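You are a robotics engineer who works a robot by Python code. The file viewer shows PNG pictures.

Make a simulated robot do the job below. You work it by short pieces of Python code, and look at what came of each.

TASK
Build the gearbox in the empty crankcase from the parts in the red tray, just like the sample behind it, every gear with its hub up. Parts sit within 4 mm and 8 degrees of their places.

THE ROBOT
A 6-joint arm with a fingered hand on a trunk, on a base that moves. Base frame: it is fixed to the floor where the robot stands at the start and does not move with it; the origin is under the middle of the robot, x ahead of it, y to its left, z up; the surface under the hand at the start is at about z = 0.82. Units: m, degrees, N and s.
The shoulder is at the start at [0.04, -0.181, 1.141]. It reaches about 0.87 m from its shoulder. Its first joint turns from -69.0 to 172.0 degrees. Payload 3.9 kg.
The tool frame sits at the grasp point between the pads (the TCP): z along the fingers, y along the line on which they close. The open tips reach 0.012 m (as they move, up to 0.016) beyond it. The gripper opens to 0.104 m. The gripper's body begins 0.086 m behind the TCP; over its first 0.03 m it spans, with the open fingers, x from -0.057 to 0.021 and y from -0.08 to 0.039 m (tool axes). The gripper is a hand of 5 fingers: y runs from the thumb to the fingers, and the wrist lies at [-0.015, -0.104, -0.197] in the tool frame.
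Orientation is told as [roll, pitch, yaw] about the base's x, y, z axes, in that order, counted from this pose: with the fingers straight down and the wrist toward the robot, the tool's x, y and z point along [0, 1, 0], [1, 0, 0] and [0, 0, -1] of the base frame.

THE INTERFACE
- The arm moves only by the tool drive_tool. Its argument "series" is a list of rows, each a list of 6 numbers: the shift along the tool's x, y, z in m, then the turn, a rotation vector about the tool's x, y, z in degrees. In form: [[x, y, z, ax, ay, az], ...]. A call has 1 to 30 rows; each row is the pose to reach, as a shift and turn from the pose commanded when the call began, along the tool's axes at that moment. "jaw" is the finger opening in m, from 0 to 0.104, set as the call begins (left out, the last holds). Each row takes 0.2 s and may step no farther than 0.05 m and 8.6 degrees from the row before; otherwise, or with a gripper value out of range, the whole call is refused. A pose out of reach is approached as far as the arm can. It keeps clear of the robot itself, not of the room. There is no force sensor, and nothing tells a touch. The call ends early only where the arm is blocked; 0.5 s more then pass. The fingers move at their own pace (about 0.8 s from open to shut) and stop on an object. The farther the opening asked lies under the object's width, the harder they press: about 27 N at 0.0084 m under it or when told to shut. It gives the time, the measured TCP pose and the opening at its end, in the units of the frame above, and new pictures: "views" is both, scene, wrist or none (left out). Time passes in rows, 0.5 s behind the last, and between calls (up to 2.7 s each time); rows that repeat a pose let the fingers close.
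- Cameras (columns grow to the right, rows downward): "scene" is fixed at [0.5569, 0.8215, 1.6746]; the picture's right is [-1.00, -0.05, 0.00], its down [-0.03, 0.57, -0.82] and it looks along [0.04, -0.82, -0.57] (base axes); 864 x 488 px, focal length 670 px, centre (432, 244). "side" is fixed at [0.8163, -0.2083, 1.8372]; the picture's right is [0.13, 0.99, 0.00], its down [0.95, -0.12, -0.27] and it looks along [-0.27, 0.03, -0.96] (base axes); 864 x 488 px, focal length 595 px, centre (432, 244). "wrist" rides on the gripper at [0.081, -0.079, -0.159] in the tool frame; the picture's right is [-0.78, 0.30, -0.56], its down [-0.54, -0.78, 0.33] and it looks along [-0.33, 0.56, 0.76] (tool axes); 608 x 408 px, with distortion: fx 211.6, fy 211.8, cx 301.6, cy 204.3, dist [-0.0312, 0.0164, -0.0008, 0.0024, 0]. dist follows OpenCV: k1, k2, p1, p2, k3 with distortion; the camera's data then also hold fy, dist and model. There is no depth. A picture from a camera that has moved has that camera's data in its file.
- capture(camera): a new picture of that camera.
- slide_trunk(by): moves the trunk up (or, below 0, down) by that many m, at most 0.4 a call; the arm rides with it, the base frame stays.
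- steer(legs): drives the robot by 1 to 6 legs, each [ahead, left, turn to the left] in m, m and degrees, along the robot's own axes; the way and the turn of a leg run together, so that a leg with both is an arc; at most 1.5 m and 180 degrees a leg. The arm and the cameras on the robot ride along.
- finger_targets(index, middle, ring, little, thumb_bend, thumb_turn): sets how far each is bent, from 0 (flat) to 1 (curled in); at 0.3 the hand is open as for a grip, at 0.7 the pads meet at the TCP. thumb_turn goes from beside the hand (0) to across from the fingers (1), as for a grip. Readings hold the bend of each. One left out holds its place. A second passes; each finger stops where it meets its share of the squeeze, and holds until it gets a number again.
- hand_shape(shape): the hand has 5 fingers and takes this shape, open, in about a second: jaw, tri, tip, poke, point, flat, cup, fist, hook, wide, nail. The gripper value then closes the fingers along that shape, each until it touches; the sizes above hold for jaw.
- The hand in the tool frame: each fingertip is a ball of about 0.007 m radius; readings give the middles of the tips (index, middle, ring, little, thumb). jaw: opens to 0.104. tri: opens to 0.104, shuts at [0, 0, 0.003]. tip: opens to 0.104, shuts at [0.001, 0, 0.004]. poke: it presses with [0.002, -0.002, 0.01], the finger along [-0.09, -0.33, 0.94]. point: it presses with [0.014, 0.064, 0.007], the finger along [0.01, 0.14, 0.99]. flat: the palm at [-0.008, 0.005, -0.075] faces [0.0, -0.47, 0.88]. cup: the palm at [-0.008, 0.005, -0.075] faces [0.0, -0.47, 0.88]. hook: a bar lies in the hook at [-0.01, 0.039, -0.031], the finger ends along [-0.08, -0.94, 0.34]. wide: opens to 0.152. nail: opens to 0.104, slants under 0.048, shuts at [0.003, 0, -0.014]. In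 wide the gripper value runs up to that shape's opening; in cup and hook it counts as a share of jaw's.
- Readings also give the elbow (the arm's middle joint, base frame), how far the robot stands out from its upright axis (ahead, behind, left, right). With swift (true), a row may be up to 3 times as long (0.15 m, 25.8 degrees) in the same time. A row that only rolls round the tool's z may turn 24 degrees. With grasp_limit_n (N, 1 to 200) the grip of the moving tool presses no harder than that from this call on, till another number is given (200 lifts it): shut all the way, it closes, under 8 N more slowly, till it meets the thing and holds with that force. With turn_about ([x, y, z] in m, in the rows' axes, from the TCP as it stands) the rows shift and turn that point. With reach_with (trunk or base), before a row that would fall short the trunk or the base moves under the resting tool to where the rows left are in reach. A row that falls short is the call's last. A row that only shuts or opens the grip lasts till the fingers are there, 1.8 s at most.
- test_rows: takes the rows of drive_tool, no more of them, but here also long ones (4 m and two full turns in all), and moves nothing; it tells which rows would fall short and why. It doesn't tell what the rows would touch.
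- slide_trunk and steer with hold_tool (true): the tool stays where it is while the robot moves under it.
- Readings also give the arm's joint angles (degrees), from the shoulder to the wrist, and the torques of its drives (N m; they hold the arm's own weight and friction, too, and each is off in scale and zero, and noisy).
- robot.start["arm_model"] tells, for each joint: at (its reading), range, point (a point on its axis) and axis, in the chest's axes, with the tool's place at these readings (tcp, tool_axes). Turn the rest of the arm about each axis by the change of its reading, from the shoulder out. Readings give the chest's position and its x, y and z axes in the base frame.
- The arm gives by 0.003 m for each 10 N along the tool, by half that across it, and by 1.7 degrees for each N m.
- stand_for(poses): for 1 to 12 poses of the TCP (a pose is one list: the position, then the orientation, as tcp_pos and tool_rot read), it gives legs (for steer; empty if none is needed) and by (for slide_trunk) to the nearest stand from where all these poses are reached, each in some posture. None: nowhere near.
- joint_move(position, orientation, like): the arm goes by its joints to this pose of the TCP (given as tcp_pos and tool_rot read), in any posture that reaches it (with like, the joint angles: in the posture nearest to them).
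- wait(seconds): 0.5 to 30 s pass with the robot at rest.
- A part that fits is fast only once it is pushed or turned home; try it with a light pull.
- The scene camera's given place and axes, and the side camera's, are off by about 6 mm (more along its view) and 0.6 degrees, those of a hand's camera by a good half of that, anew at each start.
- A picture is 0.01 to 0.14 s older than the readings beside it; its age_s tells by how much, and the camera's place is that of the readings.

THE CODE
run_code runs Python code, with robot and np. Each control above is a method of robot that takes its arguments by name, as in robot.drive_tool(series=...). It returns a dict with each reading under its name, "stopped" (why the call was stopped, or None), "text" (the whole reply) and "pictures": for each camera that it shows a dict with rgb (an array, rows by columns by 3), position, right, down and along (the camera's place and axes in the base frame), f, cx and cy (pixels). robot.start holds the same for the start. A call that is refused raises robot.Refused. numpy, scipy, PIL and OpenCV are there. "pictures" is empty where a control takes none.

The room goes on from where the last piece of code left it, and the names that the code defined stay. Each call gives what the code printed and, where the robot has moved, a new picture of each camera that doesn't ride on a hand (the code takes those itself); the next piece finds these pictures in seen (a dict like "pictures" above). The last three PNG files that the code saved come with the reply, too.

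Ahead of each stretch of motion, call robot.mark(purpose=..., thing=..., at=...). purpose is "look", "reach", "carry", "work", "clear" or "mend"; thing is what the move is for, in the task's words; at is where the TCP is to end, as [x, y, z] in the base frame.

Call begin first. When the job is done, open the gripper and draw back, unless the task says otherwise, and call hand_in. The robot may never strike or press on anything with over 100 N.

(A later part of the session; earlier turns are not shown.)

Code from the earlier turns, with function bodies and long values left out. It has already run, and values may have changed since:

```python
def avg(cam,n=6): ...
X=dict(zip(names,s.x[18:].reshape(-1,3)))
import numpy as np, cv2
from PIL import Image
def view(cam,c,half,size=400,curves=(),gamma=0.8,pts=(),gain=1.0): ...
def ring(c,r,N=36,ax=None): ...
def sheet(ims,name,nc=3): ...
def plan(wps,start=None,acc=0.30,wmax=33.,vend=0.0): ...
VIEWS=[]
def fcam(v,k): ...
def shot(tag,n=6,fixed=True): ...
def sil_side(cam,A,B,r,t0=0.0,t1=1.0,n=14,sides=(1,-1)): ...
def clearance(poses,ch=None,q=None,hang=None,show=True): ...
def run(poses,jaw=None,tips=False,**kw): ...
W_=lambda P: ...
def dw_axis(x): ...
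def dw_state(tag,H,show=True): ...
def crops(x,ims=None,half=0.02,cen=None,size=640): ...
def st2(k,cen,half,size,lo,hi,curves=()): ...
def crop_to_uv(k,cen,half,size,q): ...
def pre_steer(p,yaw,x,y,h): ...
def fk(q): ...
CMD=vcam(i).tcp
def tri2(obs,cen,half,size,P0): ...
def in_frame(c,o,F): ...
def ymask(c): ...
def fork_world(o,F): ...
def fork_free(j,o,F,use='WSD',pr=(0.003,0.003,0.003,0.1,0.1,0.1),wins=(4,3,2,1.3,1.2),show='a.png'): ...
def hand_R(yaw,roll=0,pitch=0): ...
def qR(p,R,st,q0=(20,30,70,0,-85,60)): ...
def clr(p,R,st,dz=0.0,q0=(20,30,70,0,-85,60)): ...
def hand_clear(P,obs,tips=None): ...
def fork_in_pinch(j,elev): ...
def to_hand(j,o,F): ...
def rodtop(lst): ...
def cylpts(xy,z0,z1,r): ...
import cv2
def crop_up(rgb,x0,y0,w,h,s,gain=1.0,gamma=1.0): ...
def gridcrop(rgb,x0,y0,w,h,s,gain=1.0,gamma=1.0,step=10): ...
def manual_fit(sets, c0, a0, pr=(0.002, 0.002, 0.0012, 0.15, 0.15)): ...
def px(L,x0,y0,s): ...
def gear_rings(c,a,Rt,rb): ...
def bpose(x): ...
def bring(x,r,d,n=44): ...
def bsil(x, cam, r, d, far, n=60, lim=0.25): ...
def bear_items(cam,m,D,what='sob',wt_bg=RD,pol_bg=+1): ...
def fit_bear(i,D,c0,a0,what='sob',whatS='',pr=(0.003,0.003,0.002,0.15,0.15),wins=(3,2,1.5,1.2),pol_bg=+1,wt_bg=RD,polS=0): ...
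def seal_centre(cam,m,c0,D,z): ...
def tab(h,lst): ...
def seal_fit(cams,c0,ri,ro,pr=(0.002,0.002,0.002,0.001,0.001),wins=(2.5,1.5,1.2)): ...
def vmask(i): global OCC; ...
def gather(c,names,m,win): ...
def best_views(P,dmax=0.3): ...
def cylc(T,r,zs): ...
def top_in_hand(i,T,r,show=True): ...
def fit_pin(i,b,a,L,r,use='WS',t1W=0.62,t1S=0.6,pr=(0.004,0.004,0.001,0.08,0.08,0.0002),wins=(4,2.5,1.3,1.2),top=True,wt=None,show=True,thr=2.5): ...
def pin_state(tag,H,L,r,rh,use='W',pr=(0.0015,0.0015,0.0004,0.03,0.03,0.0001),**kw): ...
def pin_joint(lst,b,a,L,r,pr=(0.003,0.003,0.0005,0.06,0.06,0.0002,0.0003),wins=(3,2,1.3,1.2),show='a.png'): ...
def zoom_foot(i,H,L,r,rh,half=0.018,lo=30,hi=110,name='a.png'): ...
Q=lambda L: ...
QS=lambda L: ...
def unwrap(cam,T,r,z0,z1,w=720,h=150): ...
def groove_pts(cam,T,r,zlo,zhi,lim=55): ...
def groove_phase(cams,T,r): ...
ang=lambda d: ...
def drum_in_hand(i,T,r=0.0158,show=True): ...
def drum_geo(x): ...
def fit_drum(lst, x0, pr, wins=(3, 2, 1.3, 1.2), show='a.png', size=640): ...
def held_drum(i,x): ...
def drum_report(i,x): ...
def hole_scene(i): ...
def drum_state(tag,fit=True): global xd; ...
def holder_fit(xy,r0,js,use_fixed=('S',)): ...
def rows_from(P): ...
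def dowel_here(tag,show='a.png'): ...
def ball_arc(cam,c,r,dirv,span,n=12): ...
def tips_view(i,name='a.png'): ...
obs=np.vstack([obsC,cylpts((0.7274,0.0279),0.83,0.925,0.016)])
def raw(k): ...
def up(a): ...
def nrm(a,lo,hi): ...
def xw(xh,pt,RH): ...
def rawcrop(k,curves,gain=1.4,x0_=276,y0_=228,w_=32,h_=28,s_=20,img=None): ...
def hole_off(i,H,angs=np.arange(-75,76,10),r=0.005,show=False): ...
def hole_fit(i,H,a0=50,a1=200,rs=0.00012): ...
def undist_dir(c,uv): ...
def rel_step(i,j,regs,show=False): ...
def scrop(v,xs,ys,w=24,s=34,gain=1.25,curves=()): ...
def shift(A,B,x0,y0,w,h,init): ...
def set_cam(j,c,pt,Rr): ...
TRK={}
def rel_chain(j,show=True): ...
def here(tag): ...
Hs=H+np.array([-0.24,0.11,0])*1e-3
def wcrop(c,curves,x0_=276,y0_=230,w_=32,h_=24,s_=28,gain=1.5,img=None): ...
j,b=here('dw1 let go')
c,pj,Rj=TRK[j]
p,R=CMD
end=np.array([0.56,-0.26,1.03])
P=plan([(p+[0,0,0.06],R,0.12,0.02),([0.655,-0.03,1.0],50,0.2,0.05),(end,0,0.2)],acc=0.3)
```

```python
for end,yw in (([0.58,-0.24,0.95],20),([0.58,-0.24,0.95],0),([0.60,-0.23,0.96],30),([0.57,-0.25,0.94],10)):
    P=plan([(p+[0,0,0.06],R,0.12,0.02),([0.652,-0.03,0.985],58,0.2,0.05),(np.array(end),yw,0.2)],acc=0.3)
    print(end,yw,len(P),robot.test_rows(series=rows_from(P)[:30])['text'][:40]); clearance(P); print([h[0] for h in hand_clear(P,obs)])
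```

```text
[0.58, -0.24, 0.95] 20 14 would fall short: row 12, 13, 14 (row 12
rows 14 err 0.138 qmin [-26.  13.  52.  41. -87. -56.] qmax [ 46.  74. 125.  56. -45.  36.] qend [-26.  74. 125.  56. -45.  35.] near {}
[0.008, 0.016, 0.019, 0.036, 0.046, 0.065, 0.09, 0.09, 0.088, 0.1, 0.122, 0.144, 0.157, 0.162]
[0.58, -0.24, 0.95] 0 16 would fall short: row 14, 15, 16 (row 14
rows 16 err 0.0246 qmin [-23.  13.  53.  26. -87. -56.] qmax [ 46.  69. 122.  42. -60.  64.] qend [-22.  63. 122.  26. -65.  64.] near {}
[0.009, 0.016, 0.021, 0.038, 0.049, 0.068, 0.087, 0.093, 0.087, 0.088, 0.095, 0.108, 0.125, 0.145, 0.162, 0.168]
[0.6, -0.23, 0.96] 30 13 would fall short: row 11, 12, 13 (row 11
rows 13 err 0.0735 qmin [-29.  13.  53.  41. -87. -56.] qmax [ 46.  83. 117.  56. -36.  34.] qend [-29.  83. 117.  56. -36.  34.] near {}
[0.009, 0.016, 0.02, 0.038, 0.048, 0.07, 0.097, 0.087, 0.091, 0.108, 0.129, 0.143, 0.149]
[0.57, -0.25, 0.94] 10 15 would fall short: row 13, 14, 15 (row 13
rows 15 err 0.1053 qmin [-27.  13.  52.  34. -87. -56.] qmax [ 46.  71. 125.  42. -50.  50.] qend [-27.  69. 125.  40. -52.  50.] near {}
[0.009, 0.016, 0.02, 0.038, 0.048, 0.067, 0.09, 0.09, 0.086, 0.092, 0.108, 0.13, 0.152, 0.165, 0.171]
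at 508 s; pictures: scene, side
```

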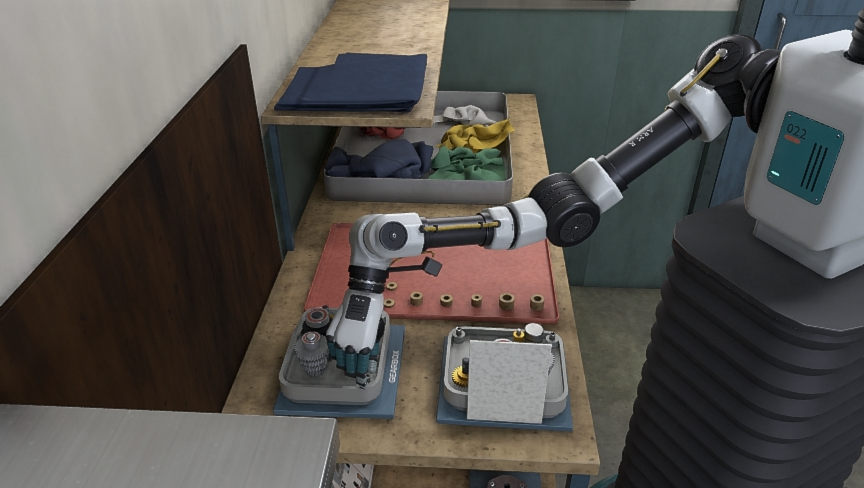

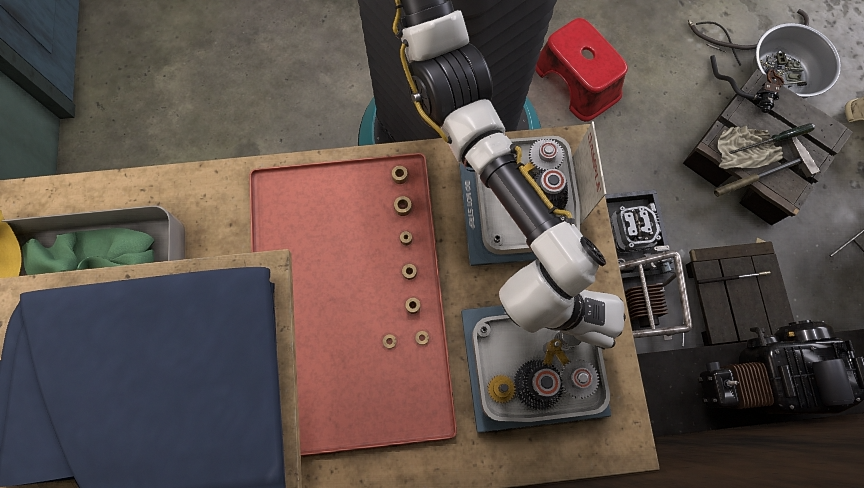

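```python
for end,yw in (([0.60,-0.25,0.945],-25),([0.61,-0.24,0.95],-20),([0.59,-0.26,0.94],-35)):
    P=plan([(p+[0,0,0.06],R,0.12,0.02),([0.652,-0.05,0.98],42,0.22,0.05),(np.array(end),yw,0.22)],acc=0.3)
    print(end,yw,len(P),robot.test_rows(series=rows_from(P)[:30])['text'][:40]); clearance(P); print([h[0] for h in hand_clear(P,obs)])
```

```text
[0.6, -0.25, 0.945] -25 20 every row is in reach
fingertips at the 
rows 20 err 0.0 qmin [ -7.  13.  52.  11. -87. -56.] qmax [ 46.  46. 114.  42. -76.  71.] qend [ -7.  46. 114.  11. -87.  71.] near {}
[0.009, 0.016, 0.019, 0.032, 0.035, 0.042, 0.054, 0.069, 0.085, 0.084, 0.079, 0.078, 0.081, 0.089, 0.101, 0.115, 0.132, 0.149, 0.166, 0.173]
[0.61, -0.24, 0.95] -20 19 every row is in reach
fingertips at the 
rows 19 err 0.0 qmin [ -5.  13.  52.  13. -85. -56.] qmax [ 46.  46. 114.  42. -76.  66.] qend [ -5.  46. 114.  13. -85.  66.] near {}
[0.009, 0.016, 0.02, 0.033, 0.035, 0.042, 0.056, 0.071, 0.086, 0.084, 0.079, 0.078, 0.082, 0.091, 0.104, 0.12, 0.137, 0.153, 0.16]
[0.59, -0.26, 0.94] -35 21 every row is in reach
fingertips at the 
rows 21 err 0.0 qmin [ -6.  13.  53.   7. -94. -56.] qmax [ 46.  43. 114.  42. -76.  77.] qend [ -6.  43. 114.   7. -94.  77.] near {}
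[0.009, 0.016, 0.02, 0.034, 0.035, 0.043, 0.057, 0.072, 0.087, 0.084, 0.079, 0.078, 0.081, 0.089, 0.1, 0.113, 0.129, 0.145, 0.163, 0.18, 0.186]
at 508 s; pictures: scene, side
```

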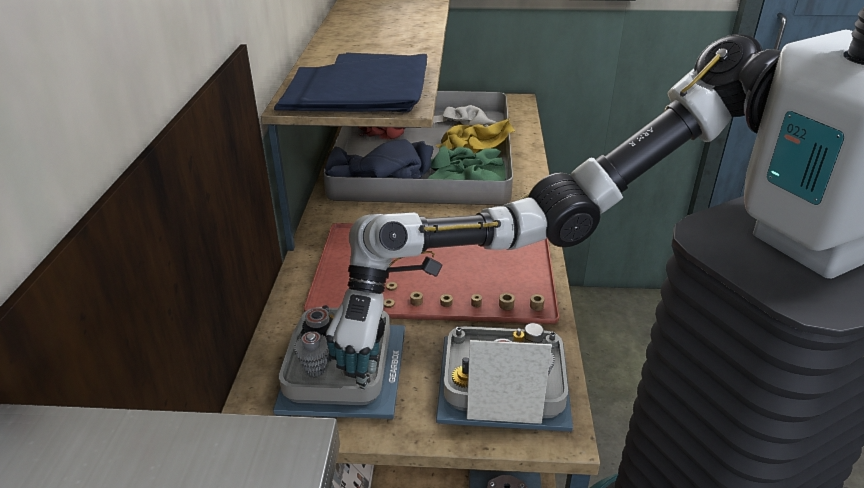

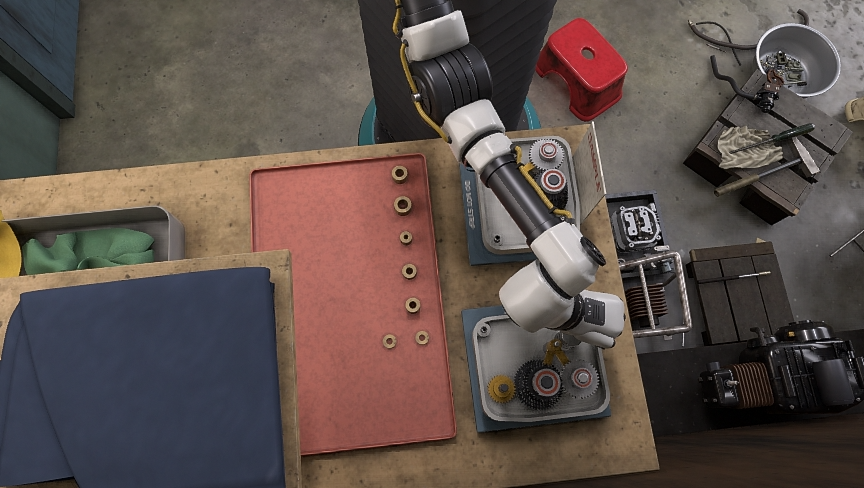

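```python
end=np.array([0.60,-0.25,0.945])
robot.mark(purpose='clear',thing='gearbox',at=[float(x) for x in end])
P1=plan([(p+[0,0,0.06],R,0.12,0.02),([0.682,0.025,0.978],66,0.15)],acc=0.3)
print([h[0] for h in hand_clear(P1,obs)])
r=run(P1,tips=True)
v=shot('drawing back',16); jb=len(VIEWS)-1
P2=plan([([0.652,-0.06,0.982],38,0.22,0.05),(end,-25,0.22)],acc=0.3)
t=robot.test_rows(series=rows_from(P2))['text']; print(t[:40]); clearance(P2)
tipsO=np.array([[0.006,0.059,0.003],[-0.011,0.059,0.004],[-0.028,0.06,0],[-0.043,0.057,-0.019],[0,-0.06,0.002]])
hc=[h[0] for h in hand_clear(P2,obs,tipsO)]; print(hc)
lowz=min((tipsO@RR.T+pp)[:,2].min()-0.007 for pp,RR in P2 if pp[1]>-0.17); print('lowest tip near the cases',lowz)
assert t.startswith('every row') and min(hc)>0.02 and lowz>0.945
r=run(P2,jaw=0.09,tips=True)
v=shot('final',24); jf=len(VIEWS)-1; v['S']=avg('scene',24); v['D']=avg('side',24)
Image.fromarray(cv2.resize(VIEWS[jb]['W']['rgb'],None,fx=2.5,fy=2.5,interpolation=cv2.INTER_CUBIC)).save('a.png')
Image.fromarray(cv2.resize(v['W']['rgb'],None,fx=2.5,fy=2.5,interpolation=cv2.INTER_CUBIC)).save('b.png')
```

```text
[0.009, 0.016, 0.02, 0.037, 0.045, 0.048]
t 509.9 tcp [0.6805, 0.0245, 0.9777] [-0.1, -0.2, 65.8] w 0.0195 stop None q [38.3, 16.0, 80.7, 36.2, -88.1, -33.0] base [0.0263, -0.0355, 30.6] chest z 1.3087
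bend [0.61, 0.93, 0.95, 0.96, 0.62, 1.0] tips [[-0.0002, 0.0175, 0.004], [-0.0077, -0.004, -0.0471], [-0.0256, -0.0073, -0.0563], [-0.0367, -0.0074, -0.0623], [-0.0002, -0.0179, 0.0029]]
  off cmd mm [-1.5 -0.5 -0.3] deg [ 0.14 -0.17 -0.2 ]
  view 206 drawing back settled [0.6804 0.0255 0.9773] [-0.08 -0.13 65.83] off cmd mm [-1.6  0.5 -0.7]
every row is in reach
fingertips at the 
rows 16 err 0.0 qmin [ -7.  17.  82.  11. -88. -31.] qmax [ 37.  46. 114.  36. -83.  71.] qend [ -7.  46. 114.  11. -87.  71.] near {}
[0.048, 0.044, 0.044, 0.045, 0.052, 0.063, 0.076, 0.071, 0.069, 0.072, 0.083, 0.1, 0.12, 0.142, 0.162, 0.17]
lowest tip near the cases 0.9495906031059951
t 514.1 tcp [0.5987, -0.25, 0.9438] [0.2, 0.2, -25.0] w 0.0898 stop None q [-7.4, 46.2, 115.1, 11.2, -88.1, 71.3] base [0.0263, -0.0355, 30.6] chest z 1.308
bend [0.35, 0.93, 0.95, 0.96, 0.36, 0.98] tips [[-0.0001, 0.0524, 0.0038], [-0.0077, -0.004, -0.0471], [-0.0256, -0.0073, -0.0563], [-0.0367, -0.0074, -0.0623], [-0.0001, -0.053, 0.0032]]
  off cmd mm [-1.3  0.  -1.2] deg [ 0.27  0.1  -0.  ]
  view 207 final settled [ 0.5984 -0.2504  0.9418] [  0.2    0.25 -25.18] off cmd mm [-1.6 -0.4 -3.2]
at 514 s; pictures: scene, side, a.png, b.png
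```

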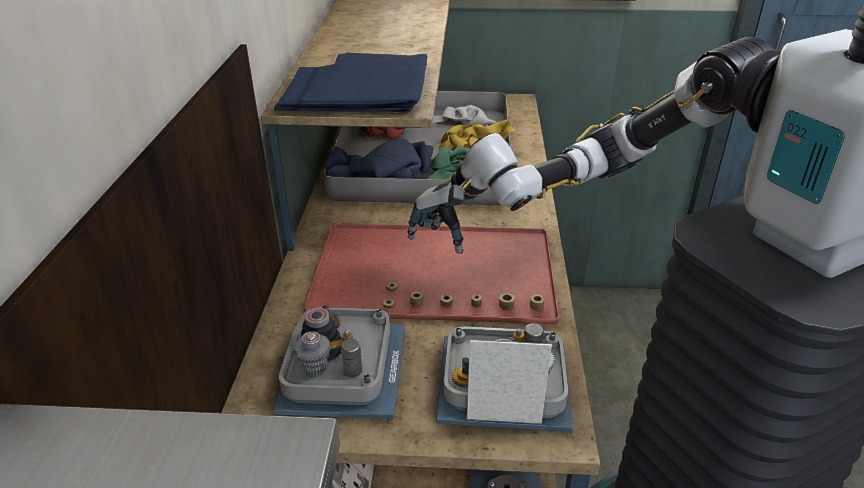

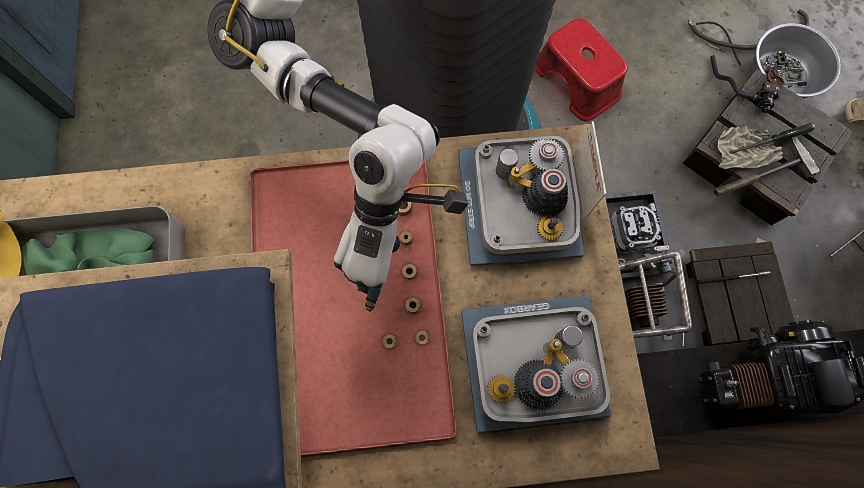

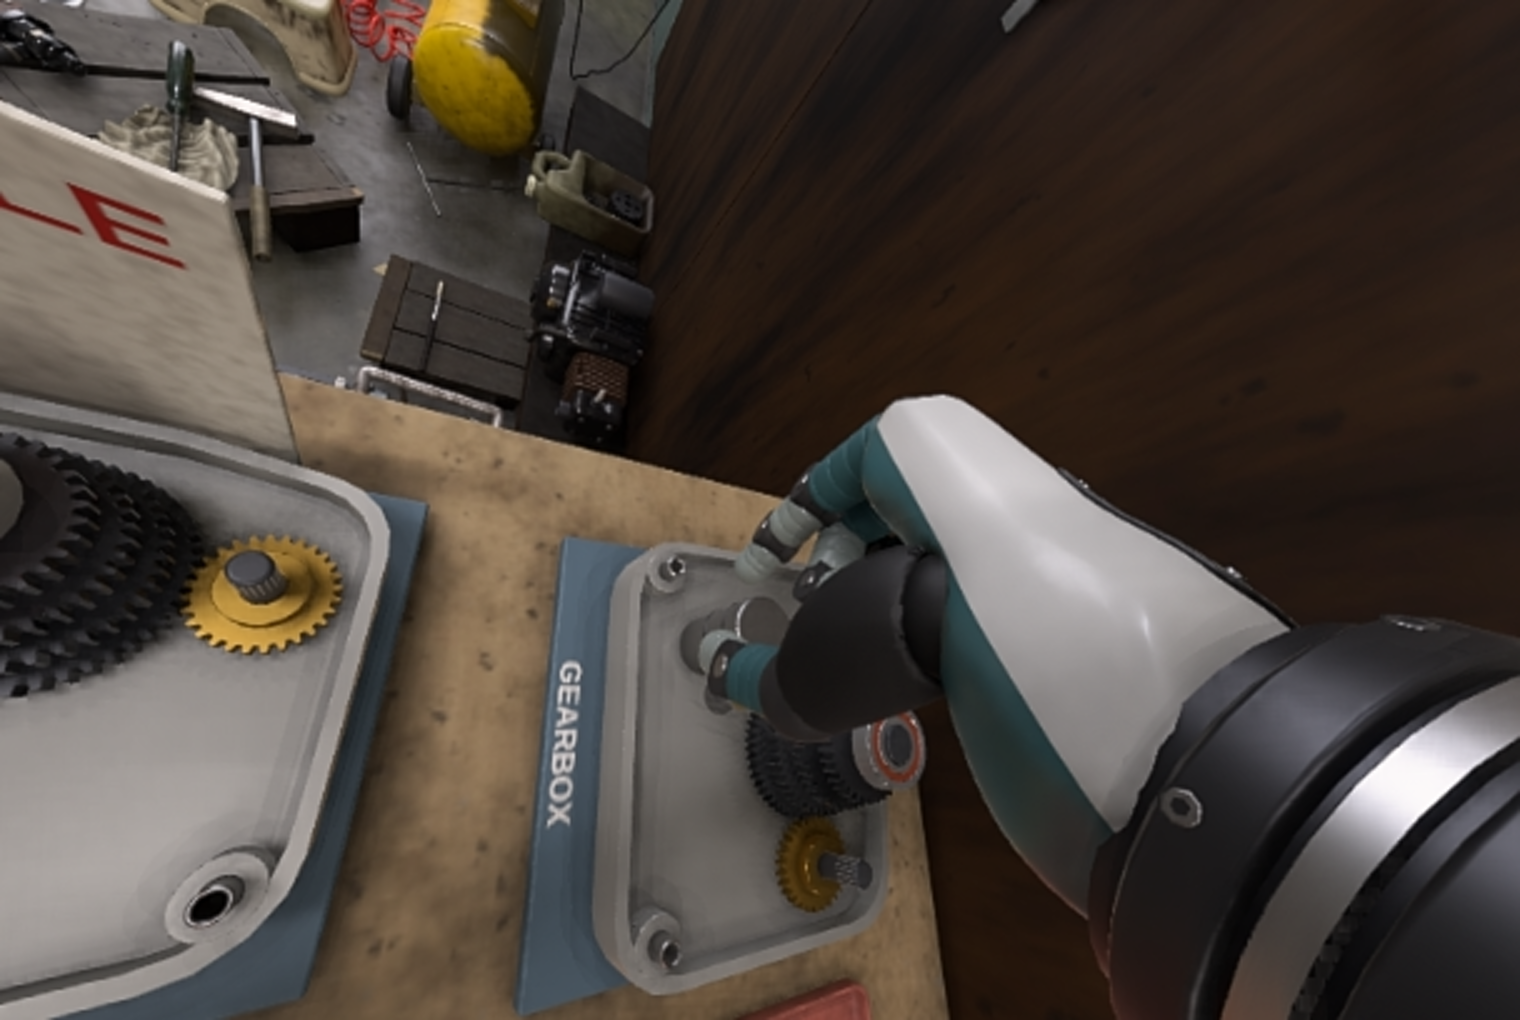

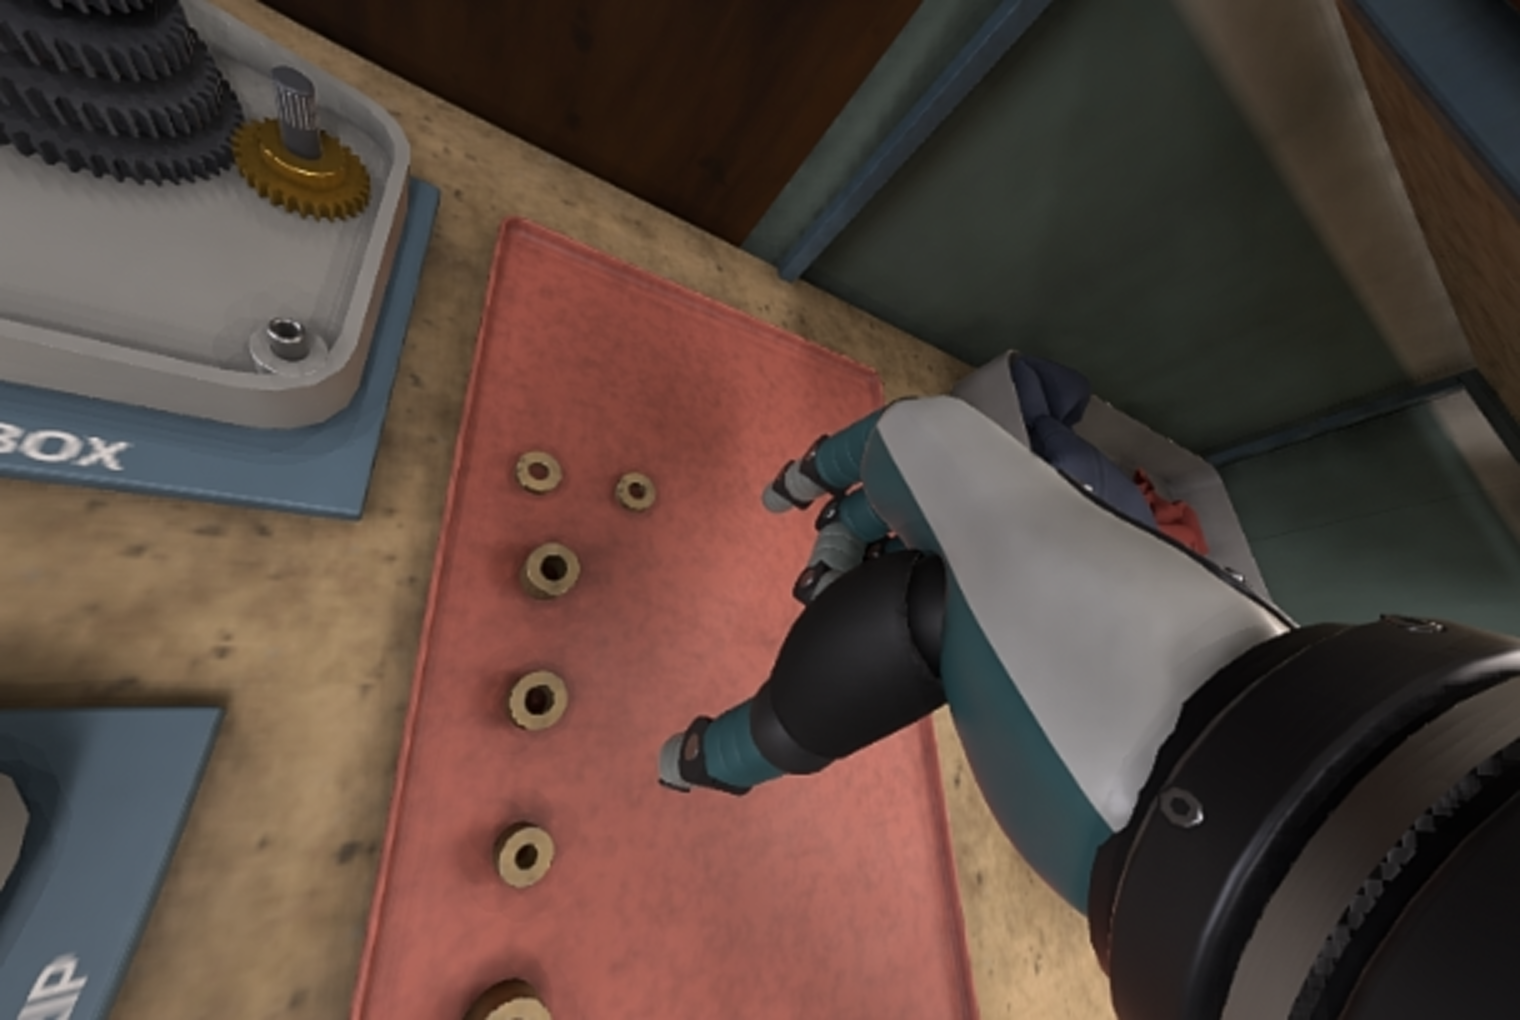

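```python
v=VIEWS[jf]; D=v['D']['fl']; S=v['S']['fl']
def big(a,x0,y0,w,h,s,g=1.25): return np.clip(cv2.resize(a[y0:y0+h,x0:x0+w].astype(np.float32),None,fx=s,fy=s,interpolation=cv2.INTER_CUBIC)*g,0,255).astype(np.uint8)
ours=big(D,460,288,150,150,6); samp_=np.rot90(big(D,452,120,150,150,6),-1)
Image.fromarray(np.hstack([ours,samp_])).save('a.png')
Image.fromarray(np.hstack([big(S,272,295,130,125,7),big(S,440,305,130,125,7)])).save('b.png')
print([(k,np.round(X[k],4)) for k in X if k.startswith('m_')])
```

```text
[('m_drum', array([ 0.4236, -0.0198,  0.924 ])), ('m_rod', array([ 0.45  , -0.0114,  0.9299])), ('m_kick', array([0.5383, 0.039 , 0.9089])), ('m_dA', array([ 0.5498, -0.0554,  0.8898])), ('m_dB', array([ 0.3865, -0.0481,  0.8897])), ('m_out', array([0.4788, 0.0419, 0.94  ])), ('m_in', array([0.4266, 0.0429, 0.9367]))]
at 514 s; pictures: a.png, b.png
```

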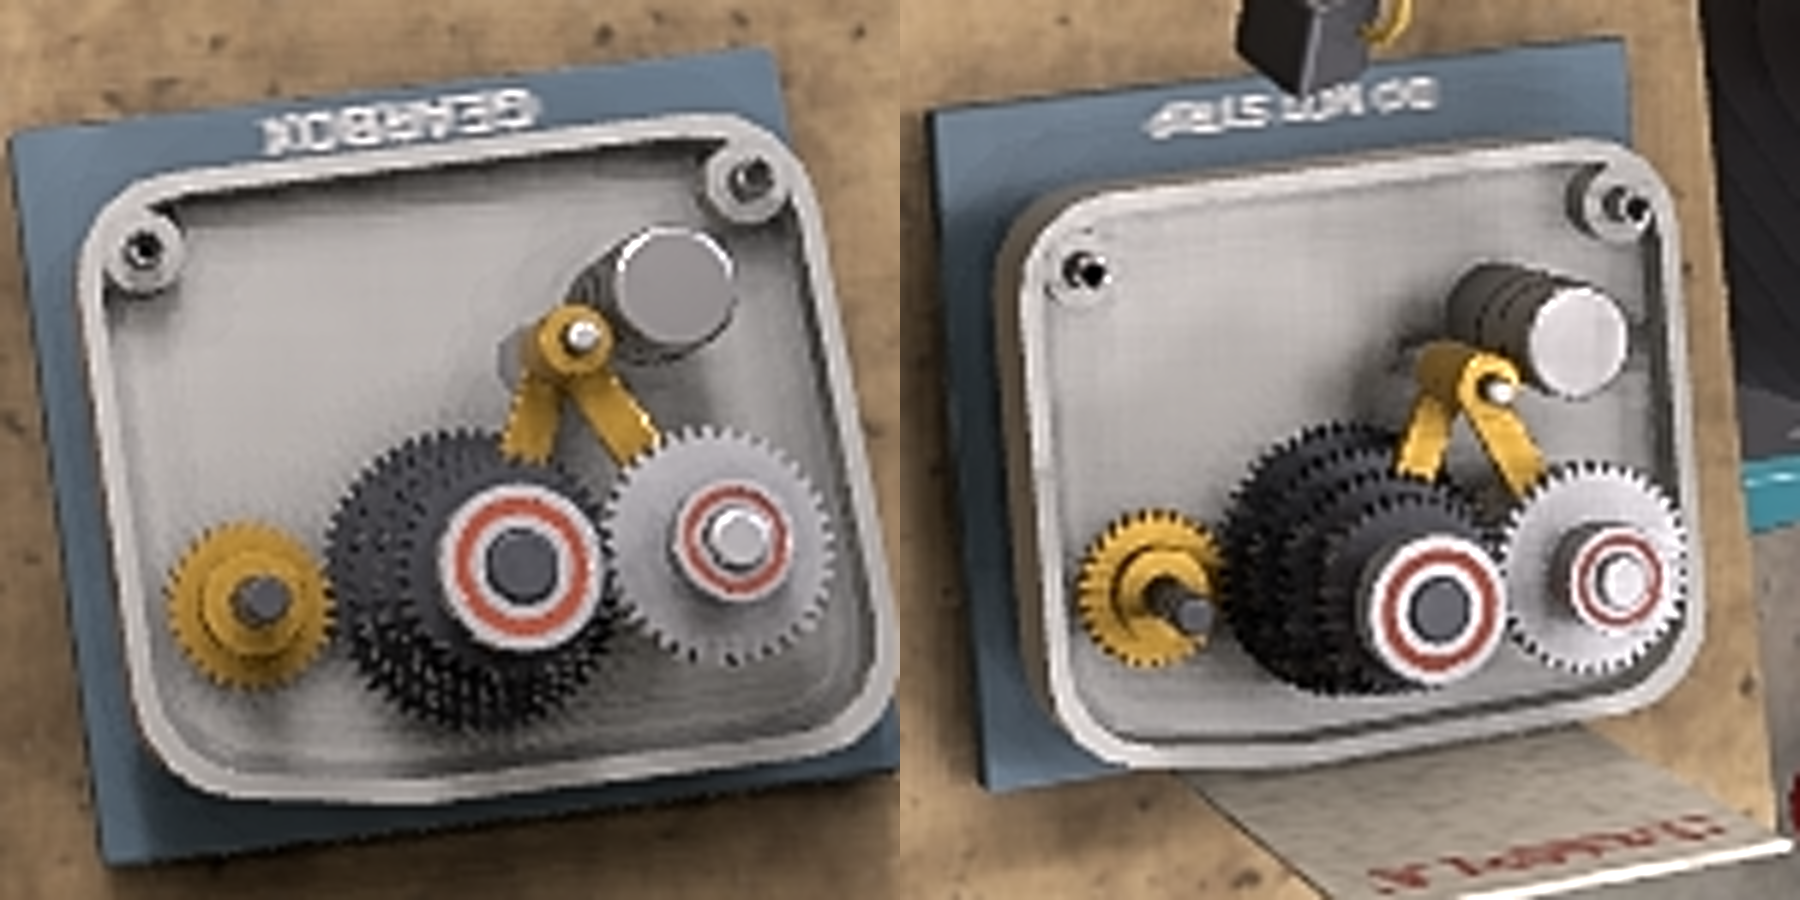

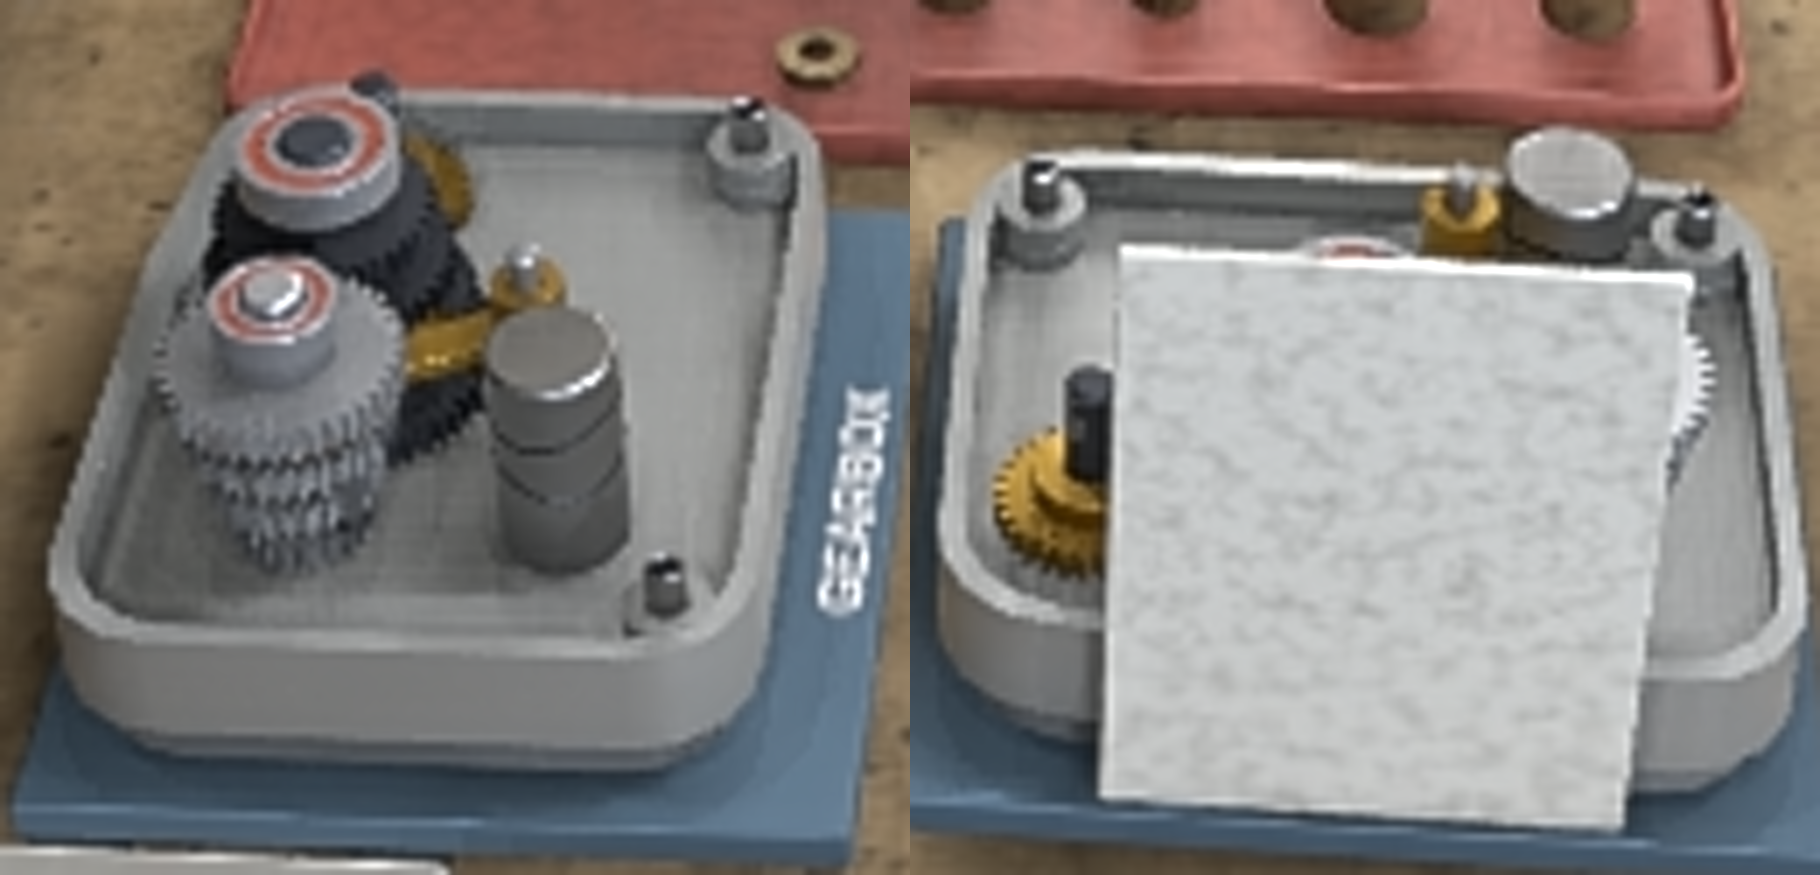

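```python
pairs=[('m_drum','h_drum'),('m_rod','h_rod'),('m_kick','h_kick'),('m_dA','h_dA'),('m_dB','h_dB'),('m_out','h_out'),('m_in','h_in')]
A_=np.array([X[a][:2] for a,b in pairs]);B_=np.array([X[b][:2] for a,b in pairs])
U,s_,Vt=np.linalg.svd((B_-B_.mean(0)).T@(A_-A_.mean(0))); R2=U@np.diag([1,np.linalg.det(U@Vt)])@Vt; t2=B_.mean(0)-R2@A_.mean(0)
print('turn',np.degrees(np.arctan2(R2[1,0],R2[0,0])),'res mm',np.round(np.linalg.norm(A_@R2.T+t2-B_,axis=1)*1000,1))
rad={'m_drum':0.015,'m_rod':0.004,'m_kick':0.006,'m_dA':0.005,'m_dB':0.005,'m_out':0.0185,'m_in':0.014}
cur=[ring(np.r_[R2@X[a][:2]+t2,X[a][2]],rad[a],16) for a,b in pairs]
cS=fcam(v,'S'); cD=fcam(v,'D')
sheet([view(k,np.array([0.748,-0.018,0.9]),0.115,900,cur,gain=1.25) for k in (cS,cD)],'a.png',2)
def rect(c,z,own,half=0.045,n=450):
    g=np.linspace(-half,half,n); gy,gx=np.meshgrid(g,g); Q=np.c_[gx.ravel()+0.757,gy.ravel()+0.002]
    if not own: Q=(Q-t2)@R2
    uv=c.proj(np.c_[Q,np.full(len(Q),z)])-0.5
    return np.clip(cv2.remap(np.asarray(c.img,np.float32),uv[:,0].reshape(n,n).astype(np.float32),uv[:,1].reshape(n,n).astype(np.float32),cv2.INTER_CUBIC)*1.3,0,255).astype(np.uint8)
rows=[]
for z in (0.896,0.912):
    a=rect(cD,z,True); b_=rect(cD,z,False); rows.append(np.hstack([a,b_,((a.astype(float)+b_)/2).astype(np.uint8)]))
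Image.fromarray(np.vstack(rows)).save('b.png')
st=robot.start['pictures']
Image.fromarray(np.vstack([np.hstack([st[k]['rgb'],v[kk]['rgb']]) for k,kk in (('scene','S'),('side','D')) if k in st])).save('c.png')
```

```text
turn -88.20985827803781 res mm [0.2 0.2 0.  0.4 0.5 0.7 1.5]
at 514 s; pictures: a.png, b.png, c.png
```

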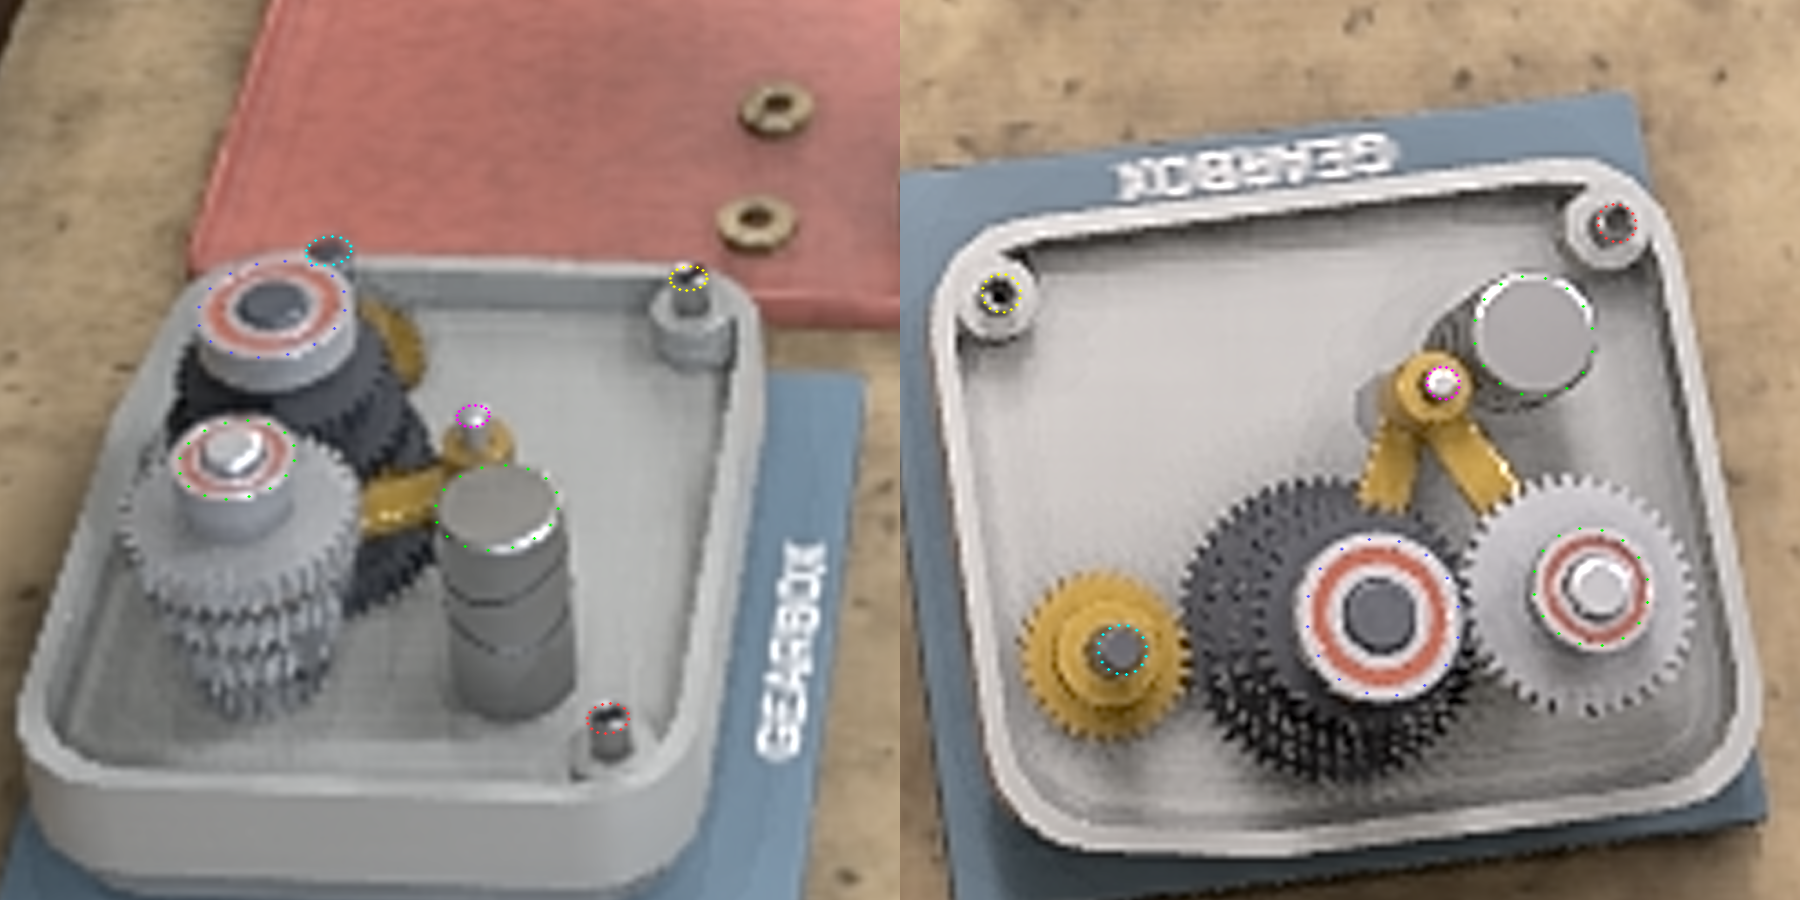

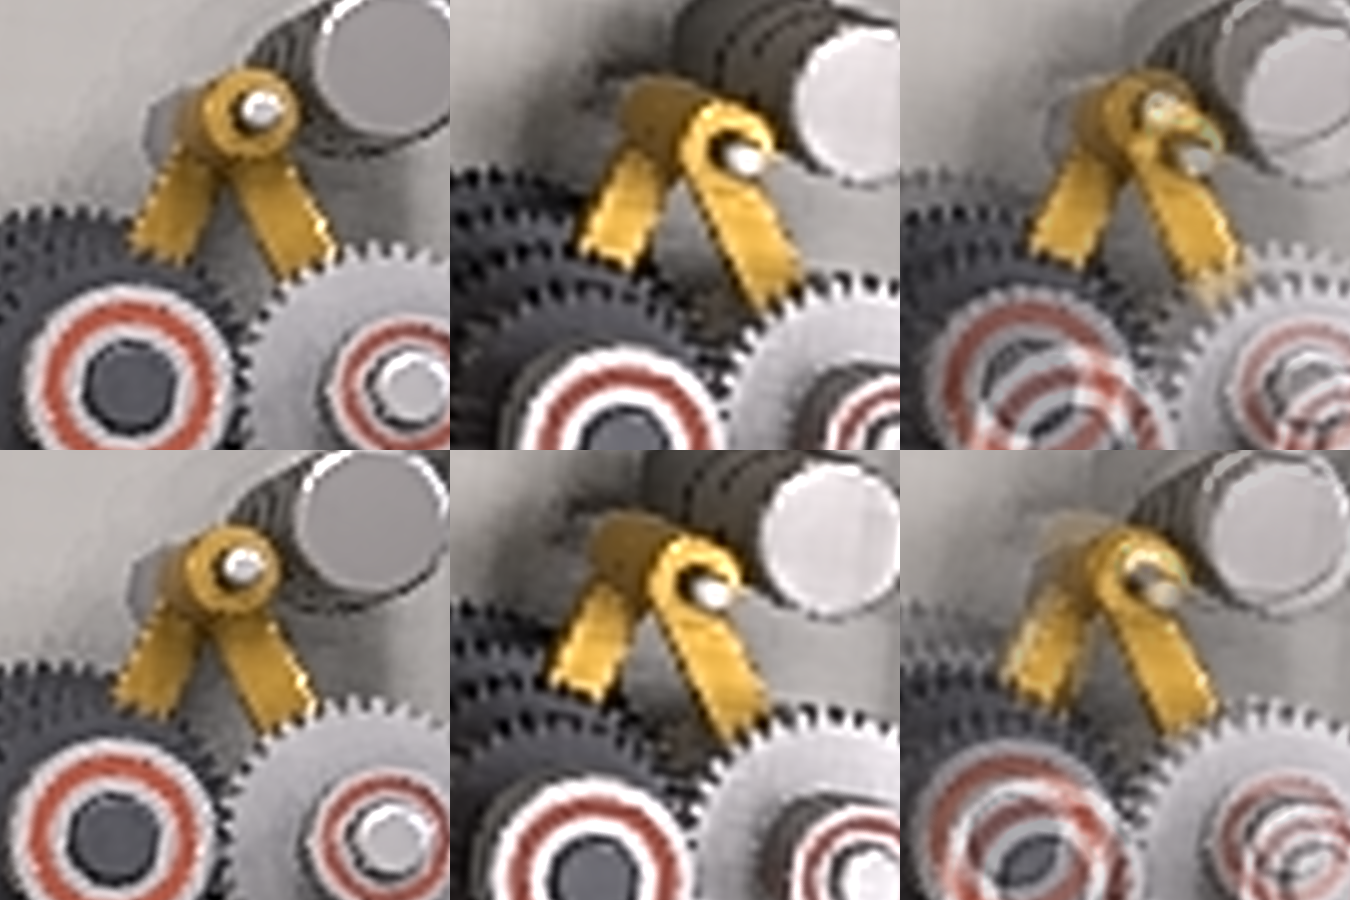

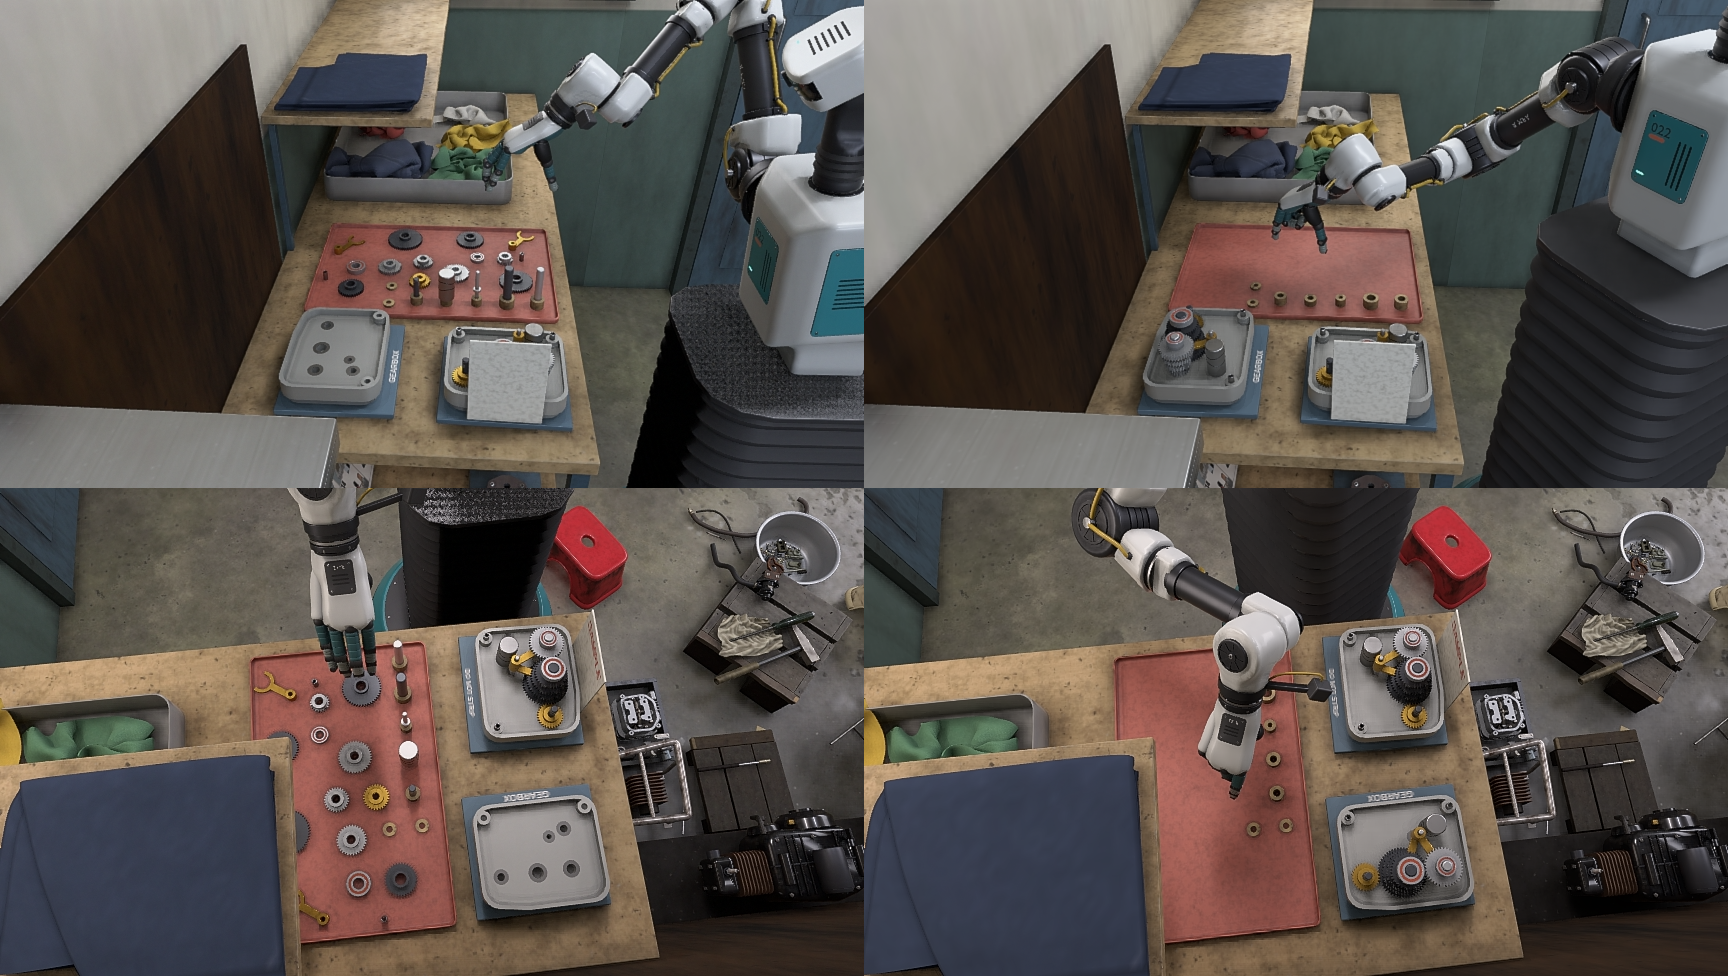

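Request:
hand_in()

```text
Handed in.
```

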